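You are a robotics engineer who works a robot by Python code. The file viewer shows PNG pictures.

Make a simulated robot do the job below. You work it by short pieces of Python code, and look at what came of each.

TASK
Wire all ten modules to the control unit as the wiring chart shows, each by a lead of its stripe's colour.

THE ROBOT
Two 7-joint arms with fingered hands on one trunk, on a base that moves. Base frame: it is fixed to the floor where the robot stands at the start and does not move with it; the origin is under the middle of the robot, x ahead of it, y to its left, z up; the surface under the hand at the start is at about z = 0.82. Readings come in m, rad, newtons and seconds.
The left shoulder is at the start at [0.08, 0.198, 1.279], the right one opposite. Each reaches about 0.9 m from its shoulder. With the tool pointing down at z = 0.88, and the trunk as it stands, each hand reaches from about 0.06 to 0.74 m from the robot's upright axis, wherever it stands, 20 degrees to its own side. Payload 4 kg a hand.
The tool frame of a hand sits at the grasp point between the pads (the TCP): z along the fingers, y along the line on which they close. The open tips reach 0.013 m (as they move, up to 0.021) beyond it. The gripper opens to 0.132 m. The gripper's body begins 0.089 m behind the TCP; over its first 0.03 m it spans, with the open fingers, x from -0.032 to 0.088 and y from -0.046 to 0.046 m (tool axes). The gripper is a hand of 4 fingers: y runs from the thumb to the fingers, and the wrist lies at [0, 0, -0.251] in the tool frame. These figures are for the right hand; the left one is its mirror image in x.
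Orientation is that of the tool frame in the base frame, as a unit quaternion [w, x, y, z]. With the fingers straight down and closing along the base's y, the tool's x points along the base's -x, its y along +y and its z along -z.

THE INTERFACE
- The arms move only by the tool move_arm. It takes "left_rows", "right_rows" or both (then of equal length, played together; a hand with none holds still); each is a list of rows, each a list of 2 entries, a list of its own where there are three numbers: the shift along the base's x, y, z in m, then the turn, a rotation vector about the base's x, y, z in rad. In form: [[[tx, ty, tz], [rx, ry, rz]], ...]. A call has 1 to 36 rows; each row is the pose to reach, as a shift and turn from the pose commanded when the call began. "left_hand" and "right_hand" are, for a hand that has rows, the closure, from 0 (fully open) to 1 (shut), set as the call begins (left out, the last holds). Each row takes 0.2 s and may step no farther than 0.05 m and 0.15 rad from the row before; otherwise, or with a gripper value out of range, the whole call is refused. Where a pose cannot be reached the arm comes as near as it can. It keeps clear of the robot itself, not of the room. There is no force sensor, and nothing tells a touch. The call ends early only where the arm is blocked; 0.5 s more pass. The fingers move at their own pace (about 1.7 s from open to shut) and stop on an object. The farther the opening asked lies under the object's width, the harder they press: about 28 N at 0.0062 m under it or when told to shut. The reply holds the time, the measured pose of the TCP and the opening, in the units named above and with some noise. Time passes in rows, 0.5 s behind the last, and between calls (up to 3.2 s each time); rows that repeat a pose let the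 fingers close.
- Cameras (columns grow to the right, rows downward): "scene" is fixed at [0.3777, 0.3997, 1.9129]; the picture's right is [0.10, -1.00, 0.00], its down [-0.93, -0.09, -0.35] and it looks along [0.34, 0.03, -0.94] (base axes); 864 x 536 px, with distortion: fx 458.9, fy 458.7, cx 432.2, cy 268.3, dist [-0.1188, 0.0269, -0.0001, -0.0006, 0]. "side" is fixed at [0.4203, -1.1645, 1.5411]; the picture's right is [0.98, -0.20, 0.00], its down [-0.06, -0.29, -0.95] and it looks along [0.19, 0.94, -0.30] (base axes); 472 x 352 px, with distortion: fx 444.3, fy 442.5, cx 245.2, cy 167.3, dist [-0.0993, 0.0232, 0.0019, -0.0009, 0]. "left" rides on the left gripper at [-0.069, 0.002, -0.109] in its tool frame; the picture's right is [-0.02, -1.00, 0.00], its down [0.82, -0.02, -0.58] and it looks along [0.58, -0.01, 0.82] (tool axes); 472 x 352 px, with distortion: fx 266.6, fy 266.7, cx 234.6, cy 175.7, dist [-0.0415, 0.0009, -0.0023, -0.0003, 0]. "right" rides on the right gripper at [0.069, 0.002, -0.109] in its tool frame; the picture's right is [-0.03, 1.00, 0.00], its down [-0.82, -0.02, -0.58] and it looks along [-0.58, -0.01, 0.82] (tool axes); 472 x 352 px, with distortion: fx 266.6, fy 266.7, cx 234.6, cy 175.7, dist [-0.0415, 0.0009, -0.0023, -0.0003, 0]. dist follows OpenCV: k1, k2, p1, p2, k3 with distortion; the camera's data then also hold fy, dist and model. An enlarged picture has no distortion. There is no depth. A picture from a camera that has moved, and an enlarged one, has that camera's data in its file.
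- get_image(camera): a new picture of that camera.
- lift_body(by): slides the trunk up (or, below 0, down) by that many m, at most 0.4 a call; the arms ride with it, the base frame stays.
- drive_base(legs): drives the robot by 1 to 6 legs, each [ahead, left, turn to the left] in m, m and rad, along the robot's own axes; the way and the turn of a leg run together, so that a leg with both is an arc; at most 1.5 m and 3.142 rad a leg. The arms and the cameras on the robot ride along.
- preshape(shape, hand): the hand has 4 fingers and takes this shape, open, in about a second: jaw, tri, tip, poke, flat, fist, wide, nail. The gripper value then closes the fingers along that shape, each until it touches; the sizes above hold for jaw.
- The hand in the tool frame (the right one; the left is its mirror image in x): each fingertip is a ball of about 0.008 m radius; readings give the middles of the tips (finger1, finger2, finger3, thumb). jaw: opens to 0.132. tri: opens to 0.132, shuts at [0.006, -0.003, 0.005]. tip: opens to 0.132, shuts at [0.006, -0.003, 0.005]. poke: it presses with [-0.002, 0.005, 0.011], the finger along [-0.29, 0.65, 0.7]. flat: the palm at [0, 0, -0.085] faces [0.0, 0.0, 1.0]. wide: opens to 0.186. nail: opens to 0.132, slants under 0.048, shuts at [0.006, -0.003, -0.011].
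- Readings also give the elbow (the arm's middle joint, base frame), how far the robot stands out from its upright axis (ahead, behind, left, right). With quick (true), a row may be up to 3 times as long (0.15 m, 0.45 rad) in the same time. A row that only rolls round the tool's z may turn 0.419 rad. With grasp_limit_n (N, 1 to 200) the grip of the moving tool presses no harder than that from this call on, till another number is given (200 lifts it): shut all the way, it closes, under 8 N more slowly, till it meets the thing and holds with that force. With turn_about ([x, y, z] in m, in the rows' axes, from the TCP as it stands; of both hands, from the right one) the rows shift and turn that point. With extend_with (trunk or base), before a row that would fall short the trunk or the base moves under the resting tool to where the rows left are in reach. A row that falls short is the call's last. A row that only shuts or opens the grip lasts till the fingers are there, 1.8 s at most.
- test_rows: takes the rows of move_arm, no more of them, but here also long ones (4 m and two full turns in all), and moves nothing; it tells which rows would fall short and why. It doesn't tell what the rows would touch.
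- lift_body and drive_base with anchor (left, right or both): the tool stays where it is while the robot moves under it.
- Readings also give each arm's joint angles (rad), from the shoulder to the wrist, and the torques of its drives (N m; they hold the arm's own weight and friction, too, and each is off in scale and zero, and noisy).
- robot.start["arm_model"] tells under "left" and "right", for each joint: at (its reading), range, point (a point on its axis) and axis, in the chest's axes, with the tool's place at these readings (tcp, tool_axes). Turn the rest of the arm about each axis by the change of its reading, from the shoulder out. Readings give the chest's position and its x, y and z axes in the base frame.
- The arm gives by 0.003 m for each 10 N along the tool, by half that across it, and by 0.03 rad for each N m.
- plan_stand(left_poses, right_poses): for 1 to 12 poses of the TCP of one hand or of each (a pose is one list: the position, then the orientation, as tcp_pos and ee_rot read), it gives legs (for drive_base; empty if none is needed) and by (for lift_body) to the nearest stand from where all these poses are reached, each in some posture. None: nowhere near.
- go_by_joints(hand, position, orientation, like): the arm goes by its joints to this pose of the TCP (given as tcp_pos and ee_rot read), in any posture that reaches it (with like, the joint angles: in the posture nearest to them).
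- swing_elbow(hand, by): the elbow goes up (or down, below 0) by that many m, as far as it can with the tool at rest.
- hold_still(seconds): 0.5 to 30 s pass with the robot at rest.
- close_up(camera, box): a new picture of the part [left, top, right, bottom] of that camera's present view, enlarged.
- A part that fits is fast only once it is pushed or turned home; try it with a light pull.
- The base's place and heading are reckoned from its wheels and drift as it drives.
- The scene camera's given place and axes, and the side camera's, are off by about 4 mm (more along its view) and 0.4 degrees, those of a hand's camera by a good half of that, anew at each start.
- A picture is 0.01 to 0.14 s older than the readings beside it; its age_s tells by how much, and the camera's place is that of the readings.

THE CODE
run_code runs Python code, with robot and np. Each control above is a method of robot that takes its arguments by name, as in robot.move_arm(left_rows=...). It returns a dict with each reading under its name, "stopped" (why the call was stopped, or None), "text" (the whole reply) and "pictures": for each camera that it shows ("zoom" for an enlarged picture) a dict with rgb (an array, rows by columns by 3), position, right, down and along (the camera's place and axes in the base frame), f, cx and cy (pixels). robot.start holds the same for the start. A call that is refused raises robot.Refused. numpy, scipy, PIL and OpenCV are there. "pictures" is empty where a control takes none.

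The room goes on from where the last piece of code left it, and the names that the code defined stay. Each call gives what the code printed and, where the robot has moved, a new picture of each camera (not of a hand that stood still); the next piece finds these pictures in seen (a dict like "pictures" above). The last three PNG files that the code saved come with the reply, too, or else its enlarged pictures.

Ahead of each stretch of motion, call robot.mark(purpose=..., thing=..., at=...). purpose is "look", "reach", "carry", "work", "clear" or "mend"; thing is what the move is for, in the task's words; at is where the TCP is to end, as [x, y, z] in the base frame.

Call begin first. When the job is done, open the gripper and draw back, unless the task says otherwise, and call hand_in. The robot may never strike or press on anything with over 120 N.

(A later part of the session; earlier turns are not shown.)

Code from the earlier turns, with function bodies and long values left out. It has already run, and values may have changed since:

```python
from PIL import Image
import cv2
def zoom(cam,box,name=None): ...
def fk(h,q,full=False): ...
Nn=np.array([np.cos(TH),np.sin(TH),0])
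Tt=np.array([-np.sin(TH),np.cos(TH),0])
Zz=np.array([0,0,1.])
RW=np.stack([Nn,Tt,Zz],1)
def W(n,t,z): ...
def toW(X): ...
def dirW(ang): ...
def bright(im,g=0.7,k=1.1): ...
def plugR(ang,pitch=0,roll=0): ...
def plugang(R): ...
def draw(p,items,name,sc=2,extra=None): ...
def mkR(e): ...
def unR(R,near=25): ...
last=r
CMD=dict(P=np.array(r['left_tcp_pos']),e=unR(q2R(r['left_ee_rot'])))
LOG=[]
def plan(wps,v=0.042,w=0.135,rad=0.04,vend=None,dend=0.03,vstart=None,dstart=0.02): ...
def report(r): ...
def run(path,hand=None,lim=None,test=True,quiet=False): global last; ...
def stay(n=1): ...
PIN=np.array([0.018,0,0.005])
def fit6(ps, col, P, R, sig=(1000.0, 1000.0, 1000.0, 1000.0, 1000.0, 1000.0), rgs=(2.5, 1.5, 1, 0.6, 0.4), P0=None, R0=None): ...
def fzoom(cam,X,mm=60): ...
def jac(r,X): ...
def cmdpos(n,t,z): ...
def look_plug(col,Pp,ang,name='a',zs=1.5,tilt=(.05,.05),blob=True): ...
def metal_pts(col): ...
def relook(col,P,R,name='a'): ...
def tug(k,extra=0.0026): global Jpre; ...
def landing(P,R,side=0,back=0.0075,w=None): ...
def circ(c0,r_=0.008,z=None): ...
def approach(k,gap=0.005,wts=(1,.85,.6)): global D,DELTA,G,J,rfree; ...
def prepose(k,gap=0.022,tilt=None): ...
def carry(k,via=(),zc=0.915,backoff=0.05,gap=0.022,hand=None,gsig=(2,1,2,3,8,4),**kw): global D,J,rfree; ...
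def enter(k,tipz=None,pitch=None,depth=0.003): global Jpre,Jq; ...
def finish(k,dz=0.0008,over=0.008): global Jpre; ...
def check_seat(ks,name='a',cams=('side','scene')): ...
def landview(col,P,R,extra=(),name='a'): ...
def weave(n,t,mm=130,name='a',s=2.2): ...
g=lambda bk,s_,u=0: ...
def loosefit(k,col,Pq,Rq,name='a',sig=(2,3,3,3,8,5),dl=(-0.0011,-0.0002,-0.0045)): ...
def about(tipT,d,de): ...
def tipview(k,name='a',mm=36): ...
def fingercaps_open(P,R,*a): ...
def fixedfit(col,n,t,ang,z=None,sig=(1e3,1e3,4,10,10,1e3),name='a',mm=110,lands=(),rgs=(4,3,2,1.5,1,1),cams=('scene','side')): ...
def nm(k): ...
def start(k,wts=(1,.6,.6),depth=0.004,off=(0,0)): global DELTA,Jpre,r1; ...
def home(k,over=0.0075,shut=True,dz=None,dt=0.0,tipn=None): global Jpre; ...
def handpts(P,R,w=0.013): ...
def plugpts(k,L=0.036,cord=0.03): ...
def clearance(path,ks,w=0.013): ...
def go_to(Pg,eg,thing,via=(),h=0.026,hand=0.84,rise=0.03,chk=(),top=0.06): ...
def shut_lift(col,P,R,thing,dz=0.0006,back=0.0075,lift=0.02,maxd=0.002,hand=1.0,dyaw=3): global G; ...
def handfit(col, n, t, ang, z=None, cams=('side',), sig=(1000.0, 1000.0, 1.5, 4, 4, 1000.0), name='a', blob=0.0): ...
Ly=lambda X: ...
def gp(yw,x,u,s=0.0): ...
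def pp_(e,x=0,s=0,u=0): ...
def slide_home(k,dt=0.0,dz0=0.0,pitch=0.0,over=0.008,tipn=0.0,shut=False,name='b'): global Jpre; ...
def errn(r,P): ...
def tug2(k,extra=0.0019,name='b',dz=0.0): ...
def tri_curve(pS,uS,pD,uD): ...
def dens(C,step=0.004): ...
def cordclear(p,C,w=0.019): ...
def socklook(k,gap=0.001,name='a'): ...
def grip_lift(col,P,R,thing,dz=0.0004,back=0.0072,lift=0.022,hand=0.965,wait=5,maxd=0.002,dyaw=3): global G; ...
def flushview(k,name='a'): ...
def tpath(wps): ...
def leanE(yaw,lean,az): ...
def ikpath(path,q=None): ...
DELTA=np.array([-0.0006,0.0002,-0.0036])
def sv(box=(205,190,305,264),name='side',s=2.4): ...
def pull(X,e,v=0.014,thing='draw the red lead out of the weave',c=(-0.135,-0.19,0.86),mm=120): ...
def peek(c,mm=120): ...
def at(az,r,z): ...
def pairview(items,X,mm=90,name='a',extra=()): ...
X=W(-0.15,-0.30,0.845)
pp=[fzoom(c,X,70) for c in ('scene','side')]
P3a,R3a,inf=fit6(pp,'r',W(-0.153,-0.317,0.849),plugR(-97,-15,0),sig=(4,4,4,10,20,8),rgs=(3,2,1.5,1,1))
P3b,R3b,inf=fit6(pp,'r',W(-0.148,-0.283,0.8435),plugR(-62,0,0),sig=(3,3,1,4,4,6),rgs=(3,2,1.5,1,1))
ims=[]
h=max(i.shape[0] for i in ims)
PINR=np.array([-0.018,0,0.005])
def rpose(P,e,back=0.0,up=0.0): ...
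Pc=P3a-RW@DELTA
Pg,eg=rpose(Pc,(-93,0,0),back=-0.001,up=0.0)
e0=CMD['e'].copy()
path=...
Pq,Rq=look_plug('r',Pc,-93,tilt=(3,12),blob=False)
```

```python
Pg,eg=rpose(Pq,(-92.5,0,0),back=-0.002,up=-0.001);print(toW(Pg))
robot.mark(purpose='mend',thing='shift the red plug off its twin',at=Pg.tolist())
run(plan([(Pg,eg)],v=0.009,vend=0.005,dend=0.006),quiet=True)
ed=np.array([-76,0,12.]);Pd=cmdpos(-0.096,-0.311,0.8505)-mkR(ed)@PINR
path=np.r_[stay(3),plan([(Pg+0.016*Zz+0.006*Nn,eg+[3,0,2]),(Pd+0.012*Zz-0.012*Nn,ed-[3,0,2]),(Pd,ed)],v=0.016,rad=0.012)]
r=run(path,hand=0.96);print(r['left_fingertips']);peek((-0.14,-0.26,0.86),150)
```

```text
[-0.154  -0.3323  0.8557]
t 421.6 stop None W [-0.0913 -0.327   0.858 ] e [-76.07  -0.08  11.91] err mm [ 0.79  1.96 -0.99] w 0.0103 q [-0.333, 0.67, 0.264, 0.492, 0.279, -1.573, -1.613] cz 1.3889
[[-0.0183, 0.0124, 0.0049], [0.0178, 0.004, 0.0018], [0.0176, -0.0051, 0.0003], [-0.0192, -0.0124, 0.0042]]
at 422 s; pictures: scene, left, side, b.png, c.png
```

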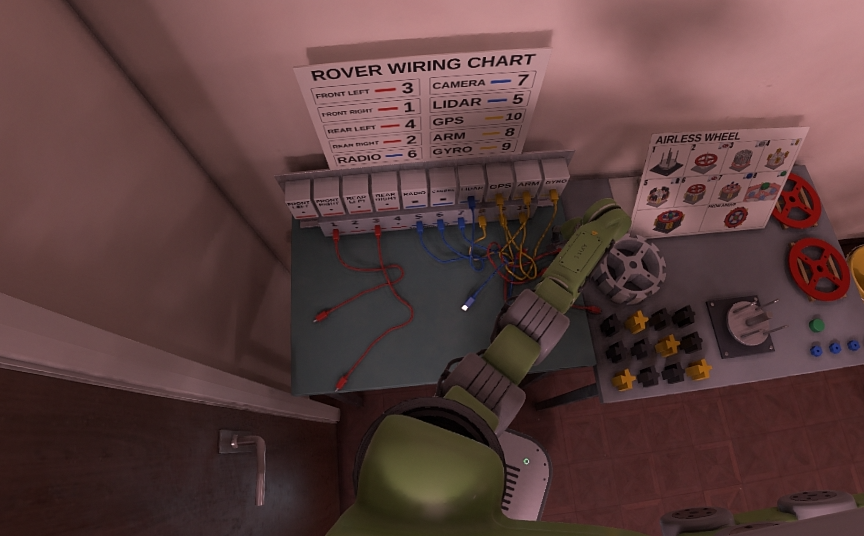

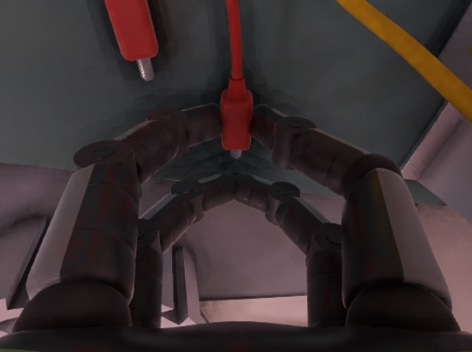

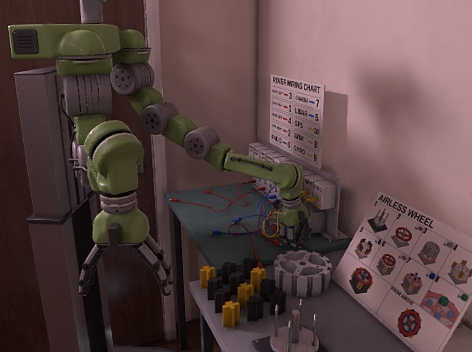

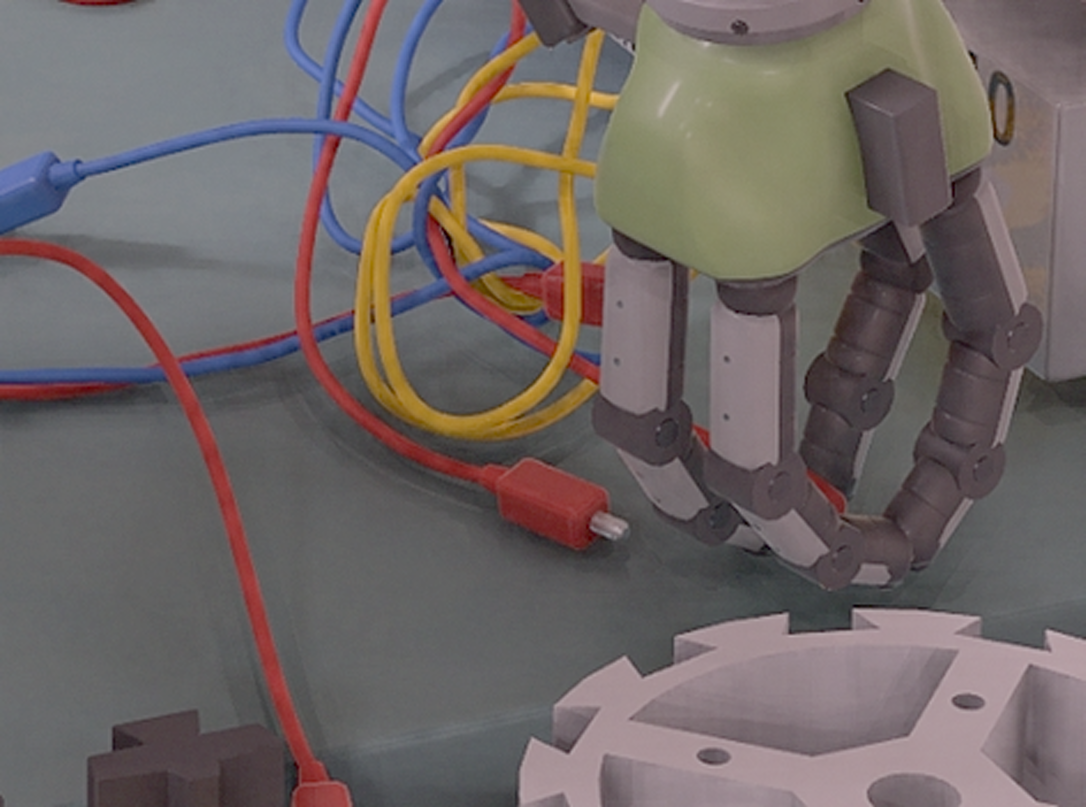

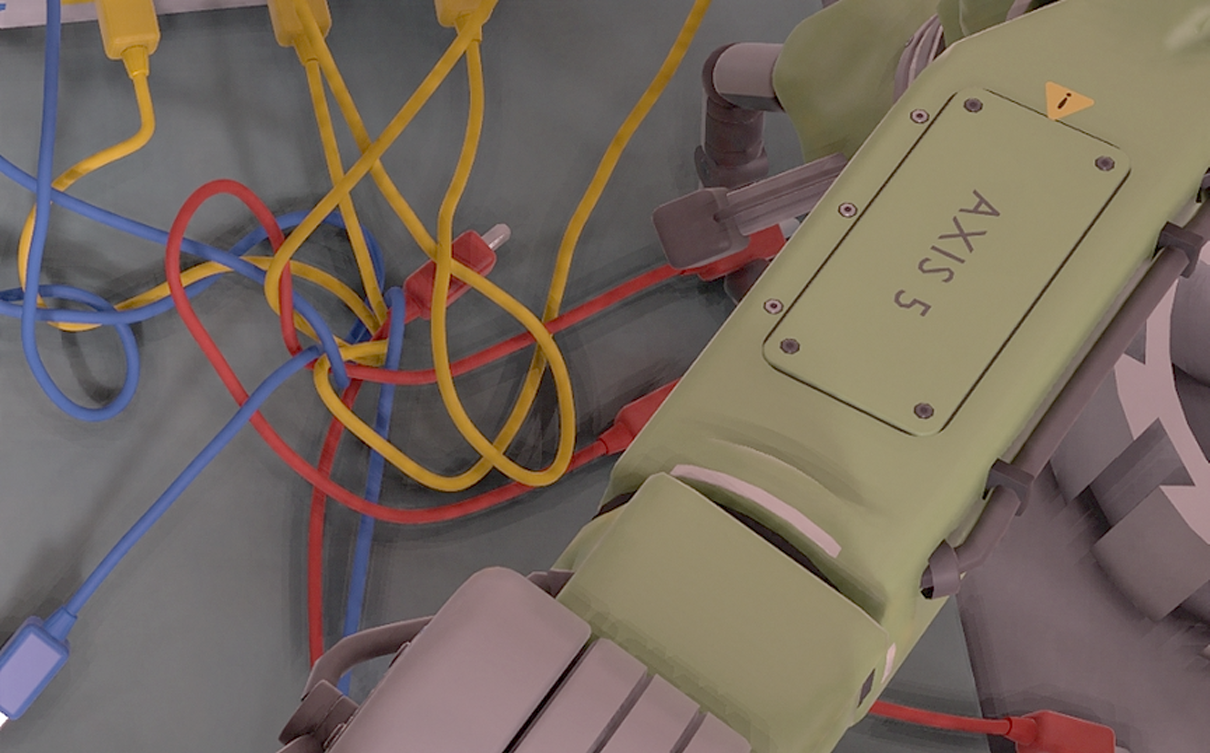

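```python
Pb,Rb_=handfit('r',-0.1476,-0.2805,-66,z=0.843,name='b')
Pg,eg=rpose(Pb,(-67,4,0),back=0.003,up=0.0008);print(toW(Pg));e0=CMD['e'].copy()
path=np.r_[stay(3),plan([(CMD['P']+0.02*Zz-0.004*Nn,e0),(Pg+0.034*Zz+0.015*Nn,eg+[0,0,3]),(Pg+0.02*Zz,eg)],v=0.02,rad=0.015,vstart=0.01,dstart=0.012)]
robot.mark(purpose='clear',thing='the shifted red plug',at=(CMD['P']+0.02*Zz).tolist())
robot.mark(purpose='mend',thing='lower red plug, to take its leg off the knot',at=Pg.tolist())
r=run(path,hand=0.85);Pq,Rq=look_plug('r',Pb,-66,blob=False);sv((235,200,310,256),'c')
```

```text
[-0.1457 -0.2793  0.842 ] [-68.4  -0.1  -2.1] {'med': 0.23, 'n': 163, 'sd': [0.04, 0.06, 0.12, 0.55, 0.68, 0.28]}
[-0.1394 -0.293   0.8526]
t 425.3 stop None W [-0.1399 -0.2907  0.8724] e [-67.14   4.     0.04] err mm [-0.55  2.22 -0.22] w 0.0201 q [-0.248, 0.305, 0.604, 0.684, 0.618, -1.852, -1.456] cz 1.389
plug [-0.1452 -0.2791  0.8461] [-68.5   0.   -0. ] {'med': 0.27, 'n': 139, 'sd': [0.07, 0.14, 0.27, 0.05, 0.05, 0.12]}
at 425 s; pictures: scene, left, side, b.png, a.png, c.png
```

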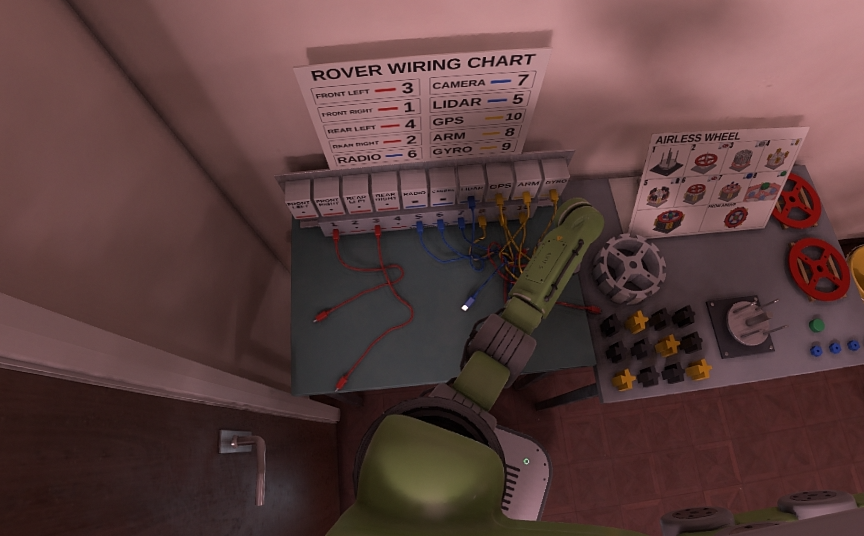

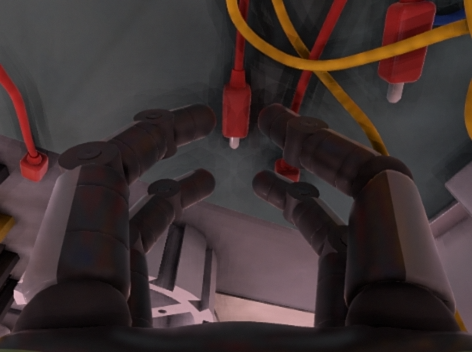

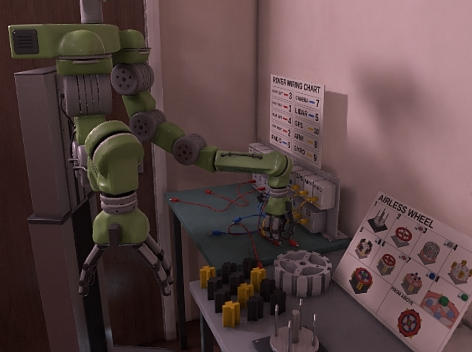

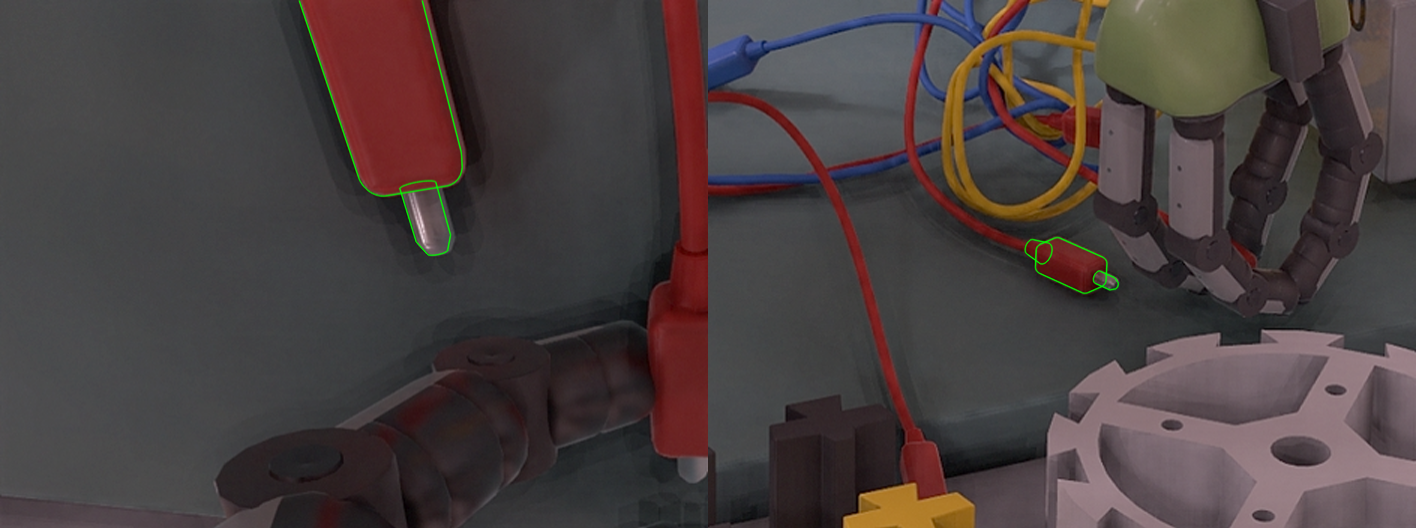

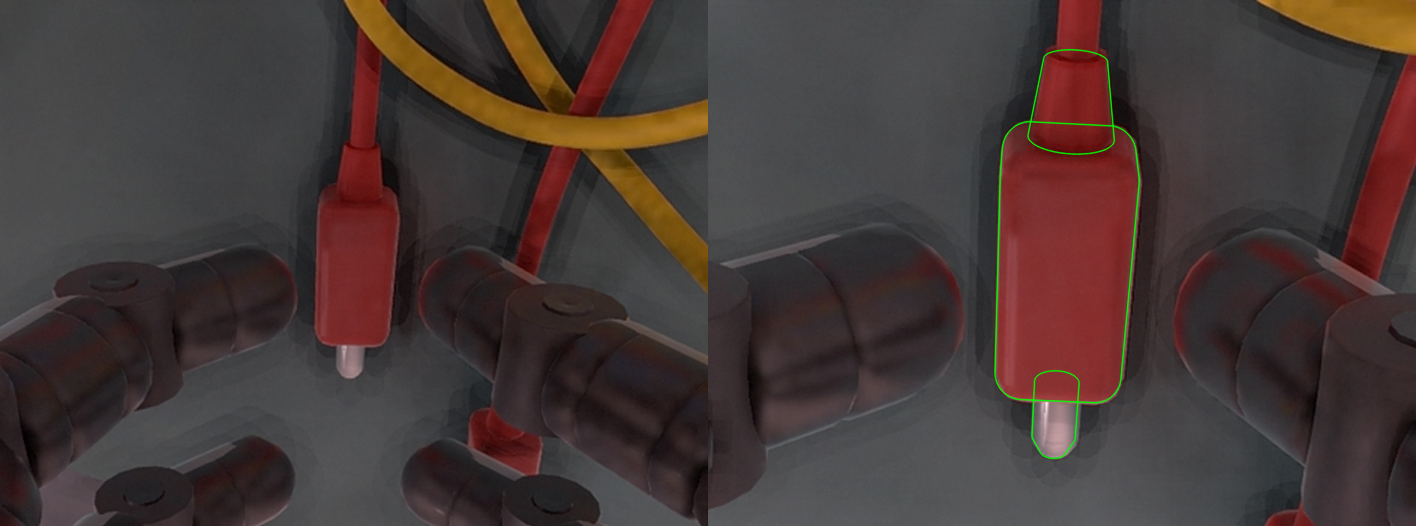

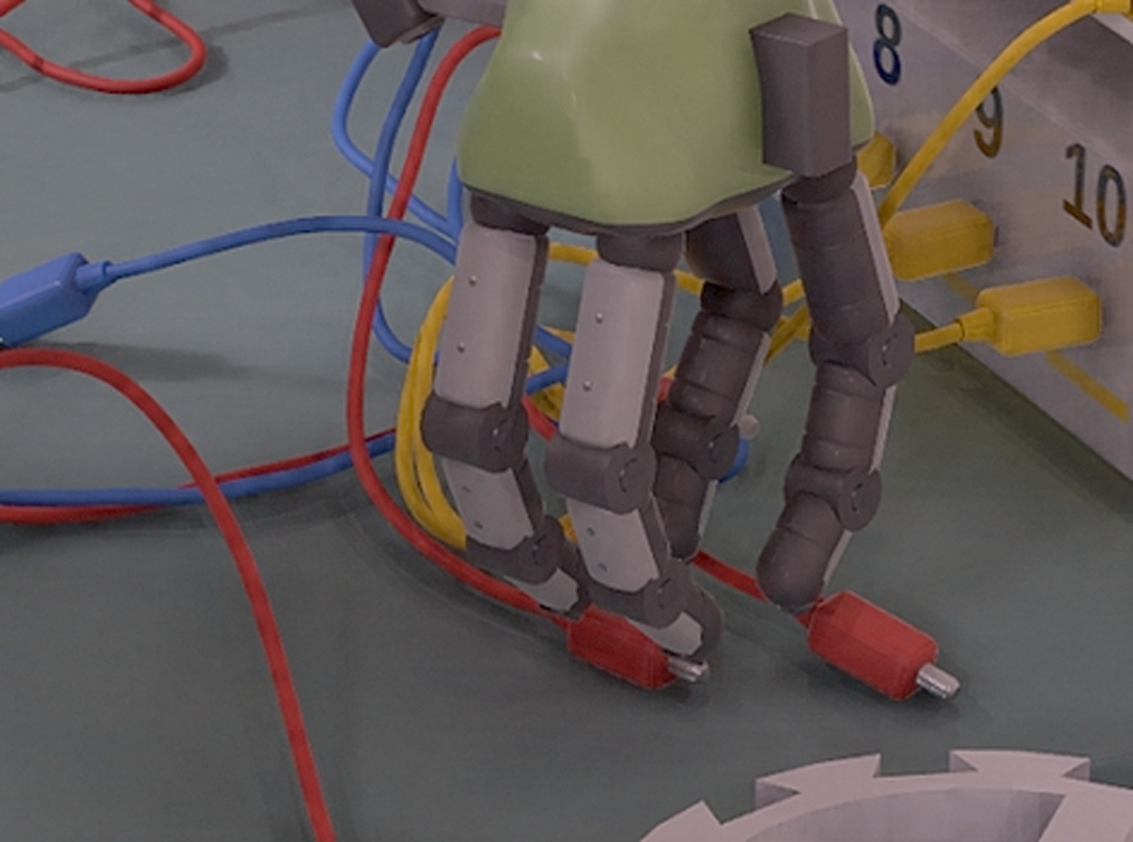

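```python
eg=np.array([111.5,-4,0.]);Pg=Pq+0.0008*Zz-0.002*dirW(-68.5)-mkR(eg)@PIN;print(toW(Pg))
robot.mark(purpose='mend',thing='lower red plug, to take its leg off the knot',at=Pg.tolist())
path=plan([(Pg+0.036*Zz-0.02*Nn-0.005*Tt,np.array([-30,0,0.])),(Pg+0.036*Zz-0.02*Nn-0.005*Tt,np.array([75,0,0.])),(Pg+0.02*Zz,eg)],w=0.14,rad=0.1);print(len(path))
r=run(path,hand=0.86);Pq,Rq=look_plug('r',Pq,-68.5,blob=False);sv((235,200,310,256),'c')
```

```text
[-0.1395 -0.2937  0.8532]
27
t 431.2 stop None W [-0.1402 -0.2912  0.8723] e [111.16  -3.89  -0.3 ] err mm [-0.71  2.47 -0.87] w 0.0187 q [-0.251, 0.265, 0.92, 0.265, 0.531, -1.663, 1.571] cz 1.389
plug [-0.1438 -0.2825  0.8474] [-68.48   0.     0.  ] {'med': 0.3, 'n': 120, 'sd': [0.06, 0.14, 0.29, 0.05, 0.05, 0.13]}
at 431 s; pictures: scene, left, side, a.png, c.png
```

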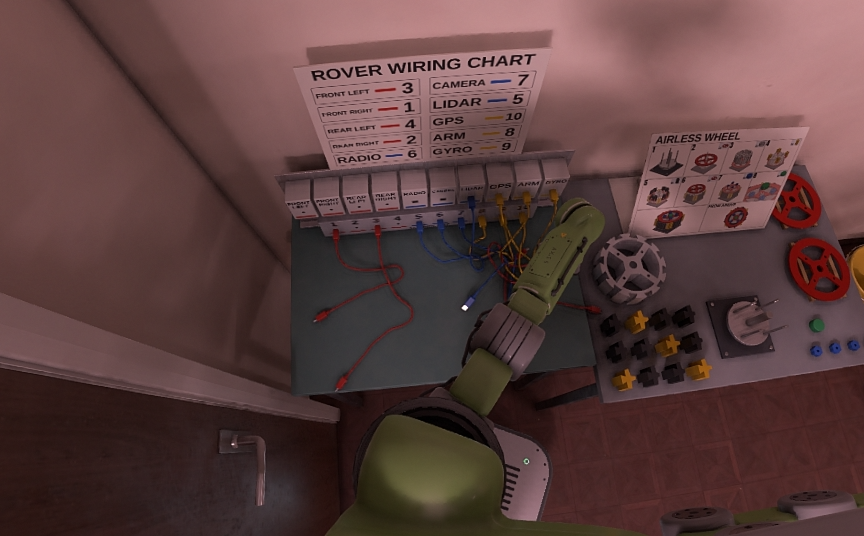

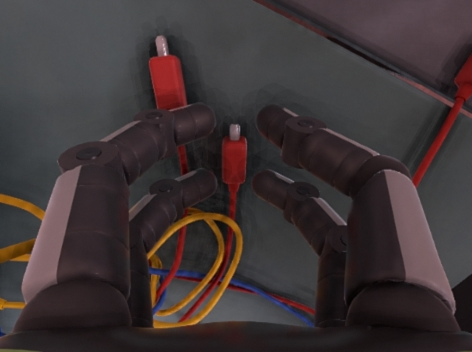

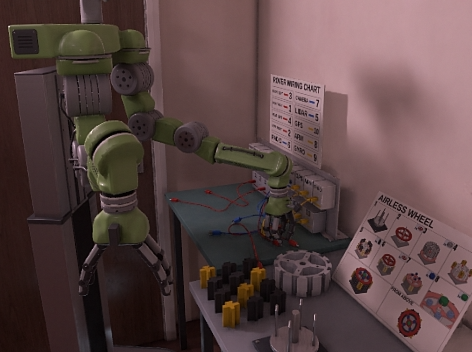

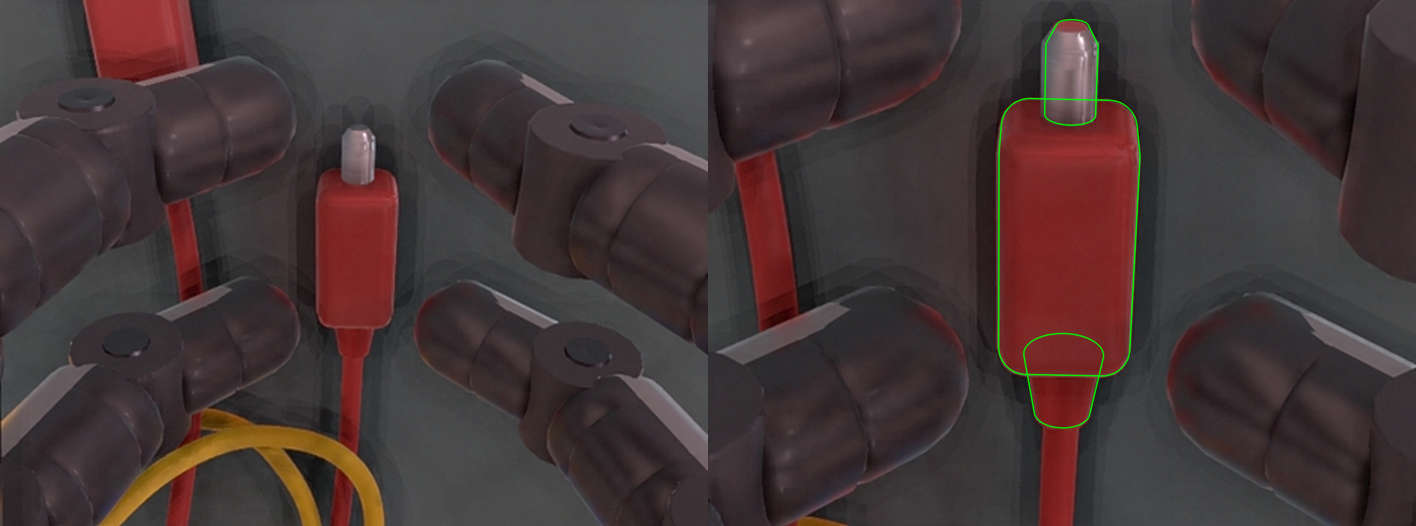

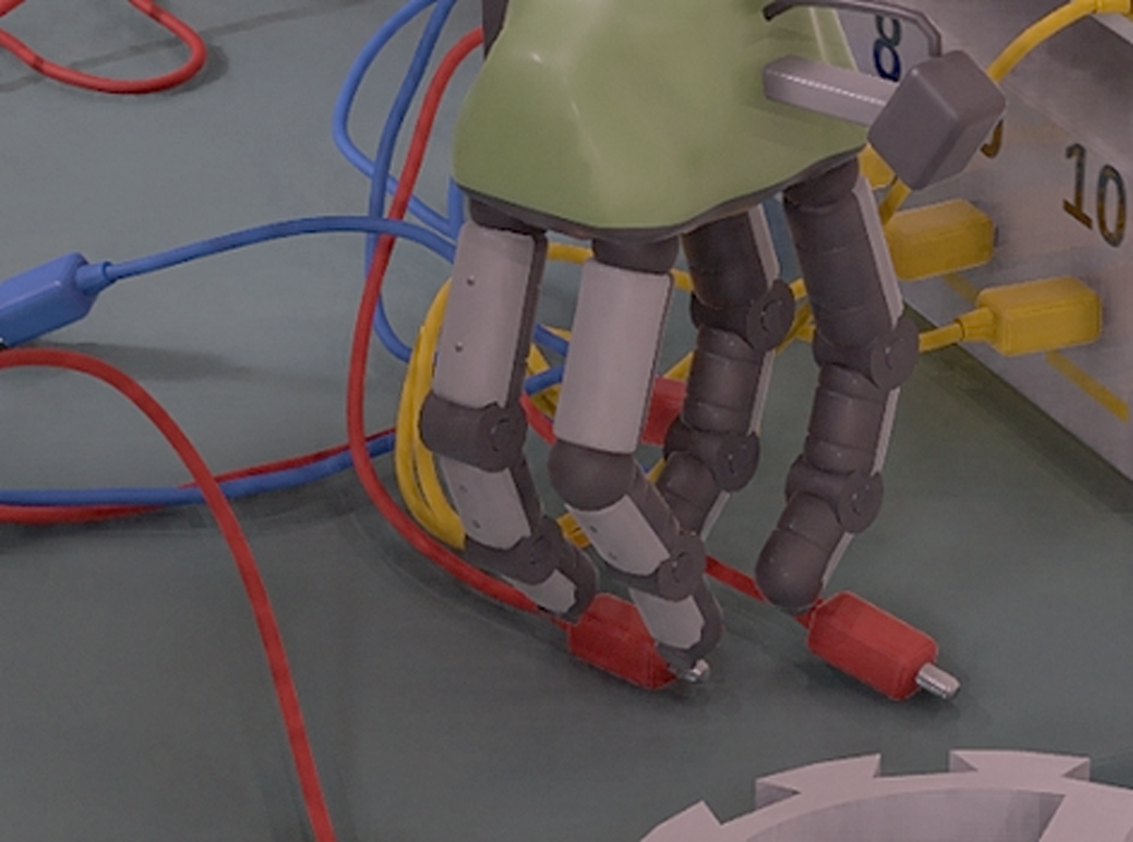

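```python
Pg=Pq-0.0003*Zz-0.001*dirW(-68.5)-mkR(eg)@PIN;print(toW(Pg))
run(plan([(Pg,eg)],v=0.009,vend=0.005,dend=0.006),quiet=True);report(last)
def pw(n,t,z,yaw,tilt=0,roll=0,pin=PIN):
    e=np.array([yaw,tilt,roll],float);return (cmdpos(n,t,z)-mkR(e)@pin,e)
wps=[pw(-0.15,-0.283,0.858,108,-3),pw(-0.185,-0.282,0.88,92),pw(-0.25,-0.235,0.925,48),pw(-0.305,-0.125,0.92,-8),pw(-0.30,-0.02,0.875,-45),pw(-0.262,0.06,0.862,-58)]
robot.mark(purpose='mend',thing='swing the red lead off the knot to the left',at=wps[-1][0].tolist())
path=np.r_[stay(4),plan(wps,v=0.034,rad=0.04,vstart=0.01,dstart=0.015,vend=0.014)];print(len(path))
rfree=run(path,hand=0.98);print(last['left_fingertips']);peek((-0.16,-0.13,0.86),260)
```

```text
[-0.1377 -0.298   0.8534]
t 432.7 stop None W [-0.1386 -0.2963  0.8553] e [111.06  -3.63  -0.3 ] err mm [-0.85  1.65  1.92] w 0.0183 q [-0.255, 0.33, 0.777, 0.319, 0.517, -1.634, 1.559] cz 1.388
35
t 439.9 stop stopped in row 28 (left hand): the arm was blocked; the commanded pose is now the measured one W [-0.3164 -0.0464  0.8985] e [-32.38  -0.14  -0.49] err mm [ -45.46 -121.43   27.9 ] w 0.0038 q [0.038, -0.979, 1.232, 1.463, 0.74, -2.128, -0.988] cz 1.388
time: 439.9
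left_tcp_pos: [0.5801, 0.3486, 0.8985]
left_ee_rot: [0.004, 0.983, -0.183, -0.002]
left_width: 0.0038
left_shape: tip
left_fingertips: [[-0.0176, 0.0087, 0.0051], [0.0181, 0.0119, 0.0064], [0.0182, -0.0115, 0.0066], [-0.0187, -0.0088, 0.0045]]
left_joint angles: [0.038, -0.979, 1.232, 1.463, 0.74, -2.128, -0.988]
left_joint torques: [-0.58, 2.01, 10.31, 5.52, -0.1, -0.09, 0.08]
left_elbow: [0.2809, 0.4176, 1.1435]
right_tcp_pos: [0.3463, -0.4398, 1.1041]
right_ee_rot: [-0.002, 0.768, 0.64, 0.001]
right_width: 0.1317
right_shape: jaw
right_fingertips: [[0.0184, 0.074, 0.0047], [-0.0186, 0.0741, 0.0051], [-0.0177, -0.074, 0.0054], [0.0176, -0.0734, 0.0061]]
right_joint angles: [1.096, 0.082, 1.449, 0.51, 1.913, 2.789, 0.745]
right_joint torques: [-1.65, 13.84, 13.33, 5.78, 0.11, 0.55, 0.14]
right_elbow: [0.2835, -0.1546, 1.253]
left joints allow a turn about the tool's z of: [2.269, -4.014]
trunk travel left (down, up): [-0.798, 0.042]
robot x, y, heading: [0.2123, 0.2358, -0.256]
stands out: [0.386, 0.275, 0.275, 0.679]
chest position: [0.2151, 0.2316, 1.388]
chest axes: [[0.968, -0.2509, -0.0011], [0.2509, 0.968, 0.0013], [0.0007, -0.0015, 1.0]]
stopped in row 28 (left hand): the arm was blocked; the commanded pose is now the measured one
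Traceback (most recent call last):
  File "code210", line 8, in <module>
    rfree=run(path,hand=0.98);print(last['left_fingertips']);peek((-0.16,-0.13,0.86),260)
  File "code17", line 48, in run
    if r['stopped']: report(r);print(r['text']);raise RuntimeError('stopped')
                                                ^^^^^^^^^^^^^^^^^^^^^^^^^^^^^
RuntimeError: stopped
at 440 s; pictures: scene, left, side
```

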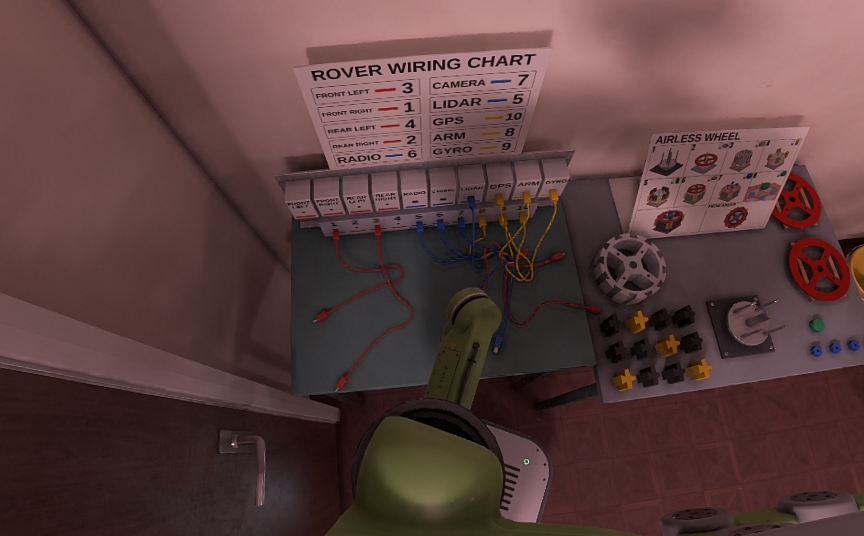

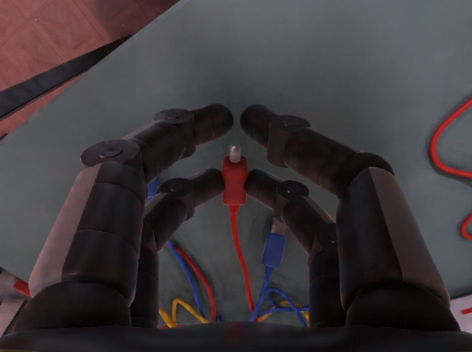

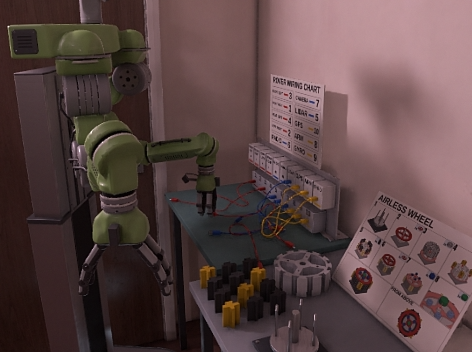

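```python
CMD['P']=np.array(last['left_tcp_pos']);from scipy.spatial.transform import Rotation as Rot
qq=last['left_ee_rot'];CMD['e']=np.array(unR(Rot.from_quat([qq[1],qq[2],qq[3],qq[0]]).as_matrix()),float);print(toW(CMD['P']),CMD['e'],toW(np.array(last['left_elbow'])))
print([ (toW(p[:3]).round(3).tolist(),round(p[3])) for p in path[24:31]])
for q_,er in ikpath(path[22:]): print(q_.round(2),round(er,4))
a=zoom('side',[20,40,220,190]);Image.fromarray(cv2.resize(bright(a['rgb'],.6),None,fx=2,fy=2,interpolation=cv2.INTER_CUBIC)).save('a.png');peek((-0.16,-0.15,0.86),220)
```

```text
[-0.3164 -0.0464  0.8985] [-32.3793  -0.1414  -0.4926] [-0.5963  0.0799  1.1435]
[([-0.318, -0.077, 0.911], -23), ([-0.316, -0.053, 0.901], -30), ([-0.314, -0.028, 0.892], -38), ([-0.306, 0.002, 0.883], -46), ([-0.294, 0.03, 0.878], -51), ([-0.285, 0.048, 0.875], -54), ([-0.279, 0.059, 0.873], -55)]
[-0.22 -0.92  1.43  1.25  0.77 -2.19 -0.25] 0.0
[-0.16 -0.95  1.38  1.33  0.77 -2.18 -0.45] 0.0
[-0.08 -0.97  1.31  1.39  0.75 -2.16 -0.68] 0.0
[ 0.01 -0.96  1.25  1.44  0.74 -2.14 -0.92] 0.0
[ 0.11 -0.96  1.18  1.48  0.73 -2.12 -1.17] 0.0
[ 0.24 -0.92  1.12  1.5   0.72 -2.11 -1.44] 0.0
[ 0.35 -0.87  1.08  1.49  0.73 -2.11 -1.64] 0.0
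[ 0.43 -0.83  1.06  1.47  0.73 -2.12 -1.76] 0.0
[ 0.47 -0.8   1.05  1.46  0.73 -2.12 -1.83] 0.0
[ 0.5  -0.78  1.04  1.45  0.73 -2.12 -1.88] 0.0001
[ 0.52 -0.76  1.03  1.44  0.73 -2.12 -1.91] 0.0001
[ 0.53 -0.76  1.03  1.44  0.73 -2.12 -1.93] 0.0
[ 0.53 -0.75  1.03  1.44  0.73 -2.12 -1.93] 0.0
at 440 s; pictures: a.png, b.png, c.png
```

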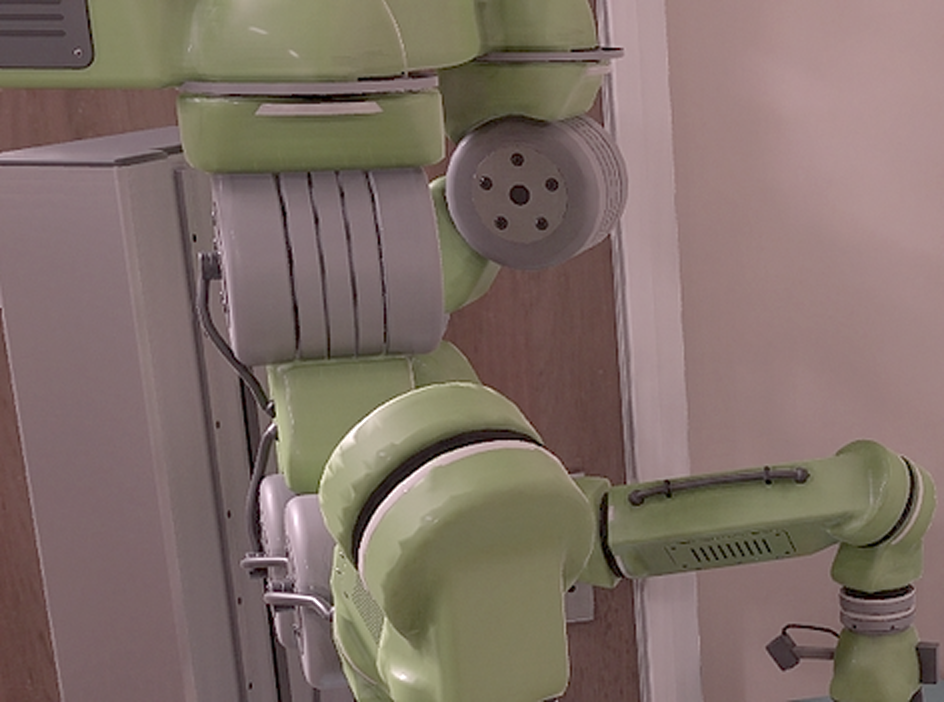

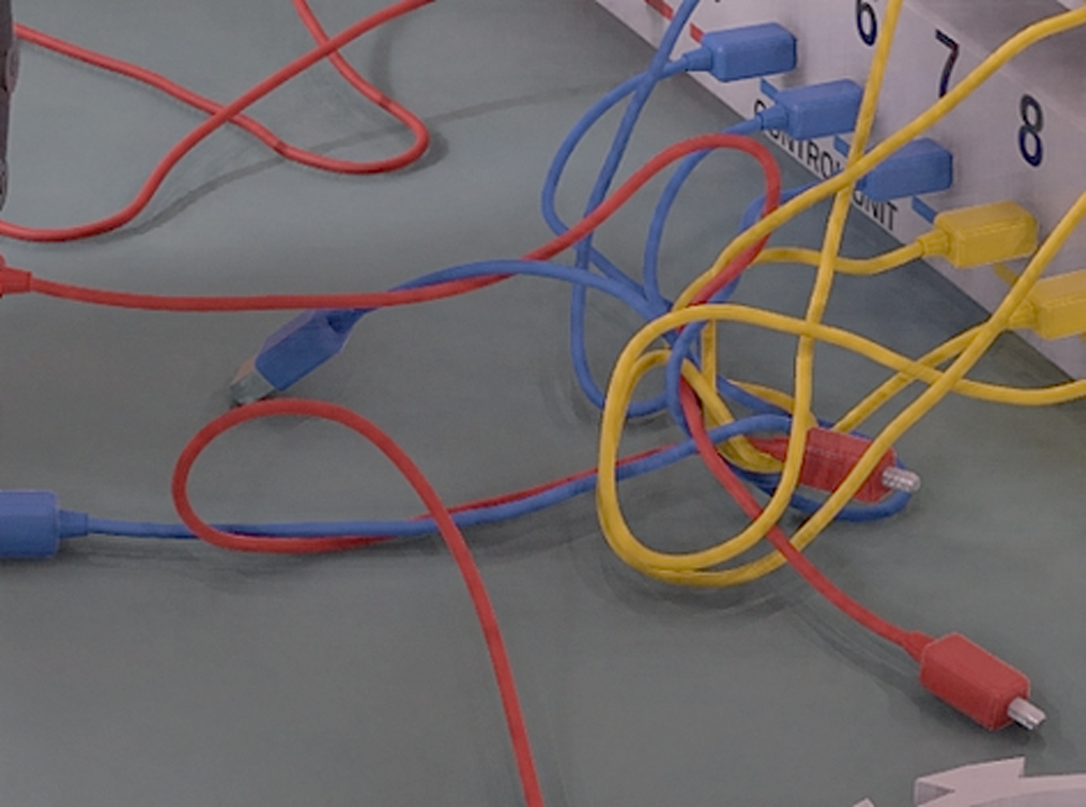

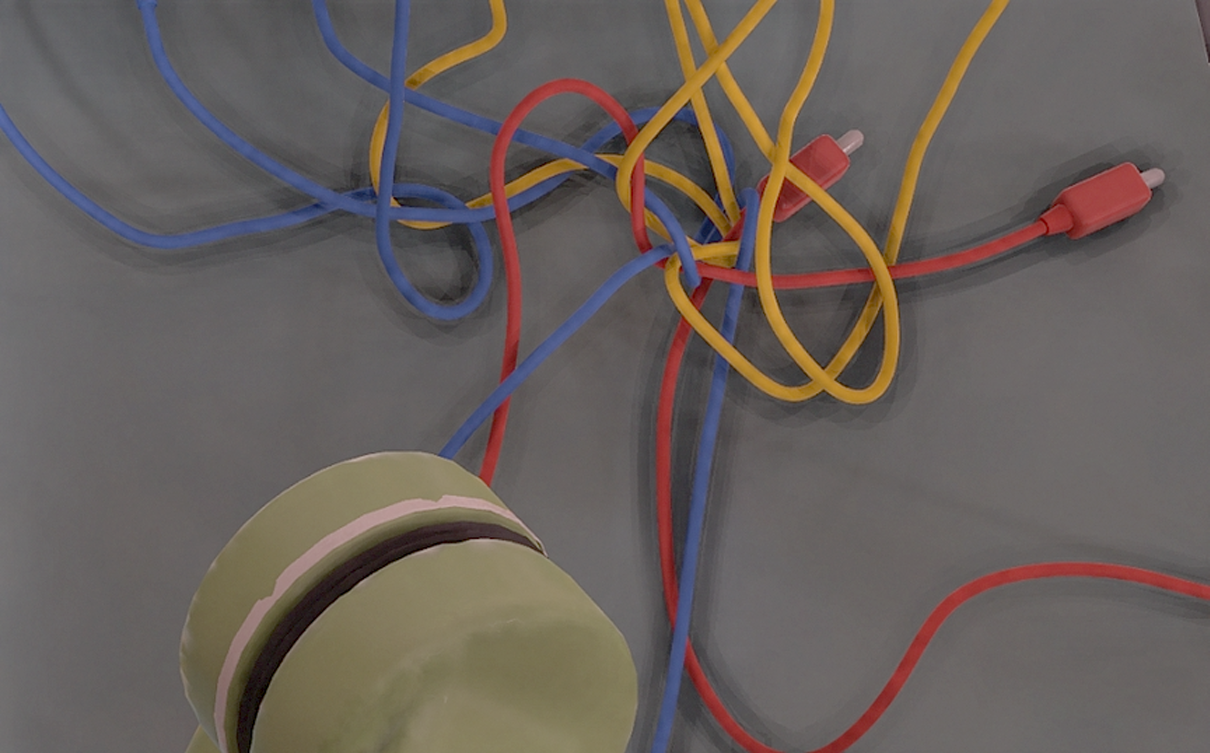

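```python
def armcheck(path):
    Rb=np.array(last['chest axes']).T;c0=np.array(last['chest position']);o=[]
    for q_,er in ikpath(path):
        pts=fk('left',q_,True)[2];o.append(pts[2])
    return np.array(o)
q=np.array(last['left_joint angles']);print('now j3 in chest frame',fk('left',q,True)[2][2].round(3));print('row27-28',armcheck(path[26:29]).round(3))
wps=[pw(-0.268,-0.03,0.876,-42),pw(-0.238,0.015,0.864,-52),pw(-0.222,0.09,0.86,-64)]
path=plan(wps,v=0.022,rad=0.03,vend=0.012);print(armcheck(path).round(3))
```

```text
now j3 in chest frame [-0.062  0.19  -0.093]
row27-28 [[-0.06   0.181 -0.096]
 [-0.053  0.164 -0.101]
 [-0.043  0.151 -0.108]]
[[-0.06   0.188 -0.097]
 [-0.056  0.182 -0.102]
 [-0.048  0.175 -0.11 ]
 [-0.04   0.167 -0.117]
 [-0.031  0.161 -0.123]
 [-0.023  0.156 -0.128]
 [-0.016  0.151 -0.132]
 [-0.01   0.147 -0.135]
 [-0.005  0.145 -0.137]
 [-0.001  0.144 -0.139]
 [ 0.002  0.143 -0.14 ]
 [ 0.003  0.143 -0.141]]
at 440 s; pictures: none, as the robot has not moved
```

```python
wps=[pw(-0.258,-0.046,0.880,-42),pw(-0.226,0.003,0.866,-52),pw(-0.214,0.09,0.86,-66)]
path=plan(wps,v=0.022,rad=0.025,vend=0.012);print(armcheck(path).round(3)[:8])
robot.mark(purpose='mend',thing='swing the red lead off the knot to the left',at=wps[-1][0].tolist())
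rfree=run(path);peek((-0.15,-0.11,0.86),260)
```

```text
[[-0.06   0.188 -0.097]
 [-0.054  0.185 -0.104]
 [-0.046  0.18  -0.114]
 [-0.037  0.174 -0.121]
 [-0.029  0.168 -0.127]
 [-0.021  0.163 -0.132]
 [-0.015  0.158 -0.135]
 [-0.01   0.153 -0.137]]
t 441.6 stop stopped in row 4 (left hand): the arm was blocked; the commanded pose is now the measured one W [-0.292  -0.0392  0.8933] e [-38.    -0.06  -0.25] err mm [ -71.3  -145.45   24.7 ] w 0.0037 q [0.098, -0.878, 1.204, 1.395, 0.744, -2.138, -1.141] cz 1.3887
time: 441.6
left_tcp_pos: [0.6026, 0.3604, 0.8933]
left_ee_rot: [0.002, 0.973, -0.231, -0.001]
left_width: 0.0037
left_shape: tip
left_fingertips: [[-0.0176, 0.0087, 0.0051], [0.0181, 0.0119, 0.0064], [0.0182, -0.0115, 0.0066], [-0.0187, -0.0088, 0.0045]]
left_joint angles: [0.098, -0.878, 1.204, 1.395, 0.744, -2.138, -1.141]
left_joint torques: [-0.14, 3.32, 9.99, 5.5, -0.12, 0.0, 0.13]
left_elbow: [0.2997, 0.4133, 1.135]
right_tcp_pos: [0.3453, -0.4396, 1.1044]
right_ee_rot: [-0.002, 0.768, 0.64, 0.001]
right_width: 0.1317
right_shape: jaw
right_fingertips: [[0.0184, 0.074, 0.0047], [-0.0186, 0.0741, 0.0051], [-0.0177, -0.074, 0.0054], [0.0176, -0.0734, 0.0061]]
right_joint angles: [1.096, 0.082, 1.449, 0.51, 1.913, 2.789, 0.745]
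right_joint torques: [-1.58, 15.11, 12.44, 5.52, 0.12, 0.36, 0.1]
right_elbow: [0.2835, -0.1546, 1.253]
left joints allow a turn about the tool's z of: [2.094, -3.316]
trunk travel left (down, up): [-0.798, 0.042]
robot x, y, heading: [0.2123, 0.2358, -0.256]
stands out: [0.405, 0.275, 0.283, 0.679]
chest position: [0.2144, 0.2319, 1.3887]
chest axes: [[0.968, -0.2509, -0.0004], [0.2509, 0.968, 0.0013], [0.0, -0.0013, 1.0]]
stopped in row 4 (left hand): the arm was blocked; the commanded pose is now the measured one
Traceback (most recent call last):
  File "code213", line 4, in <module>
    rfree=run(path);peek((-0.15,-0.11,0.86),260)
  File "code17", line 48, in run
    if r['stopped']: report(r);print(r['text']);raise RuntimeError('stopped')
                                                ^^^^^^^^^^^^^^^^^^^^^^^^^^^^^
RuntimeError: stopped
at 442 s; pictures: scene, left, side
```

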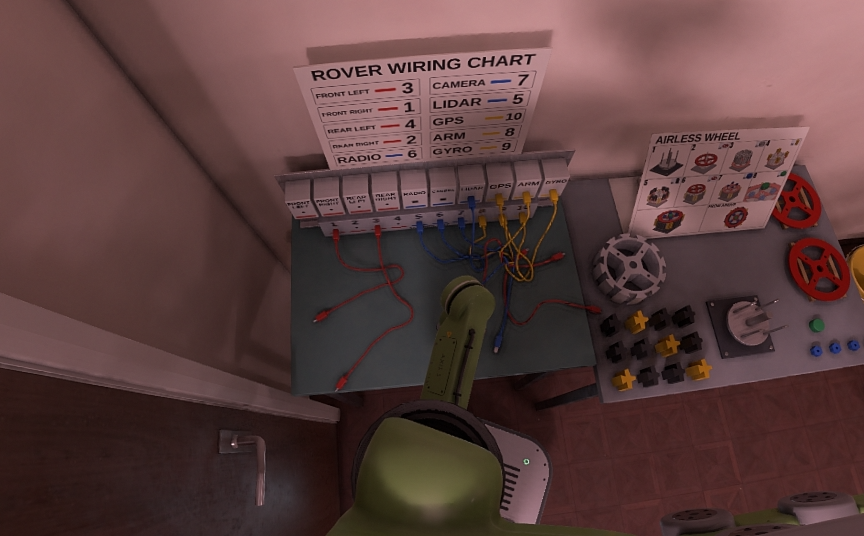

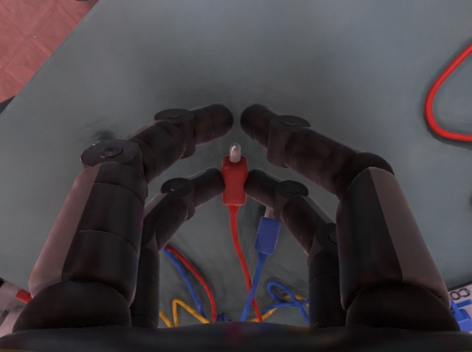

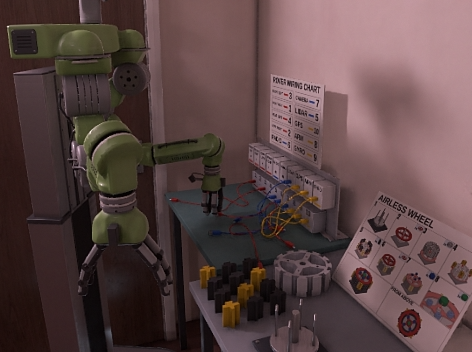

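```python
def resync():
    CMD['P']=np.array(last['left_tcp_pos']);qq=last['left_ee_rot'];e=np.array(unR(Rot.from_quat([qq[1],qq[2],qq[3],qq[0]]).as_matrix()),float);CMD['e']=e
resync()
Q=np.array([l['left_joint angles'] for l in LOG]);Pj=np.array([fk('left',q_,True)[2][2] for q_ in Q]);o=np.argsort(Pj[:,0])[:14]
for i in o: print(Pj[i].round(3),Q[i][:4].round(2),LOG[i]['stopped'] is not None)
def lw(n,t,z,yaw,lean,az,pin=PIN):
    e=leanE(yaw,lean,az);return (cmdpos(n,t,z)-mkR(e)@pin,e)
wps=[lw(-0.274,-0.058,0.882,-40,14,150),lw(-0.272,-0.04,0.874,-44,24,160),lw(-0.262,0.01,0.866,-52,24,170),lw(-0.235,0.085,0.862,-62,18,185)]
path=plan(wps,v=0.022,rad=0.025,vend=0.012);print([w_[1].round(0) for w_ in wps]);print(np.c_[armcheck(path),[q_[:2] for q_,_ in ikpath(path)]].round(3))
```

```text
[-0.062  0.19  -0.093] [ 0.04 -0.98  1.23  1.46] True
[-0.052  0.183 -0.107] [ 0.1  -0.88  1.2   1.4 ] True
[-0.033  0.216 -0.125] [-0.18 -0.73  1.54  0.71] False
[-0.03   0.216 -0.128] [-0.19 -0.7   1.56  0.65] False
[-0.03   0.182 -0.129] [ 0.13 -0.7   1.56  0.63] False
[-0.03   0.216 -0.128] [-0.19 -0.7   1.56  0.63] False
[-0.029  0.216 -0.128] [-0.18 -0.7   1.5   0.65] False
[-0.026  0.215 -0.131] [-0.18 -0.67  1.49  0.63] False
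[-0.026  0.18  -0.131] [ 0.15 -0.67  1.57  0.58] False
[-0.022  0.182 -0.134] [ 0.14 -0.64  1.47  0.61] False
[-0.013  0.162 -0.137] [ 0.35 -0.61  1.38  0.81] False
[-0.012  0.187 -0.142] [ 0.1  -0.56  1.28  1.2 ] False
[-0.011  0.163 -0.139] [ 0.35 -0.59  1.36  0.8 ] False
[-0.01   0.164 -0.14 ] [ 0.35 -0.58  1.29  0.92] False
[array([-40., -14.,  -2.]), array([-46., -22., -10.]), array([-55., -18., -17.]), array([-63.,  -7., -17.])]
[[-0.049  0.184 -0.111  0.093 -0.848]
 [-0.041  0.187 -0.119  0.076 -0.784]
 [-0.027  0.189 -0.131  0.066 -0.668]
 [-0.009  0.186 -0.143  0.113 -0.544]
 [ 0.001  0.181 -0.148  0.193 -0.482]
 [ 0.005  0.175 -0.15   0.272 -0.464]
 [ 0.009  0.171 -0.151  0.348 -0.443]
 [ 0.014  0.168 -0.152  0.416 -0.426]
 [ 0.018  0.166 -0.154  0.473 -0.406]
 [ 0.023  0.164 -0.155  0.521 -0.383]
 [ 0.027  0.164 -0.157  0.56  -0.362]
 [ 0.029  0.164 -0.157  0.584 -0.348]
 [ 0.03   0.164 -0.158  0.592 -0.343]]
at 442 s; pictures: none, as the robot has not moved
```

```python
wps=[lw(-0.272,-0.06,0.882,-40,14,150),lw(-0.268,-0.04,0.874,-44,20,158),lw(-0.255,0.01,0.866,-52,19,165),lw(-0.232,0.085,0.862,-62,12,175)]
path=plan(wps,v=0.022,rad=0.025,vend=0.012);print(np.c_[armcheck(path),[q_[:2] for q_,_ in ikpath(path)]].round(3))
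robot.mark(purpose='mend',thing='swing the red lead off the knot to the left',at=wps[-1][0].tolist())
rfree=run(path);peek((-0.15,-0.11,0.86),260)
```

```text
[[-0.048  0.184 -0.111  0.093 -0.848]
 [-0.041  0.187 -0.119  0.075 -0.782]
 [-0.026  0.189 -0.132  0.063 -0.664]
 [-0.012  0.185 -0.142  0.125 -0.56 ]
 [-0.006  0.179 -0.144  0.196 -0.531]
 [-0.002  0.174 -0.146  0.268 -0.513]
 [ 0.001  0.169 -0.147  0.338 -0.497]
 [ 0.005  0.165 -0.148  0.399 -0.486]
 [ 0.008  0.162 -0.149  0.453 -0.473]
 [ 0.012  0.16  -0.15   0.5   -0.458]
 [ 0.015  0.159 -0.151  0.538 -0.444]
 [ 0.017  0.158 -0.152  0.561 -0.434]
 [ 0.018  0.158 -0.152  0.569 -0.43 ]]
t 444.8 stop None W [-0.2371  0.1011  0.8728] e [-62.58  -6.65 -10.07] err mm [1.5  0.48 0.27] w 0.004 q [0.571, -0.457, 1.042, 1.103, 0.885, -2.426, -1.852] cz 1.3875
at 446 s; pictures: scene, left, side, b.png, c.png
```

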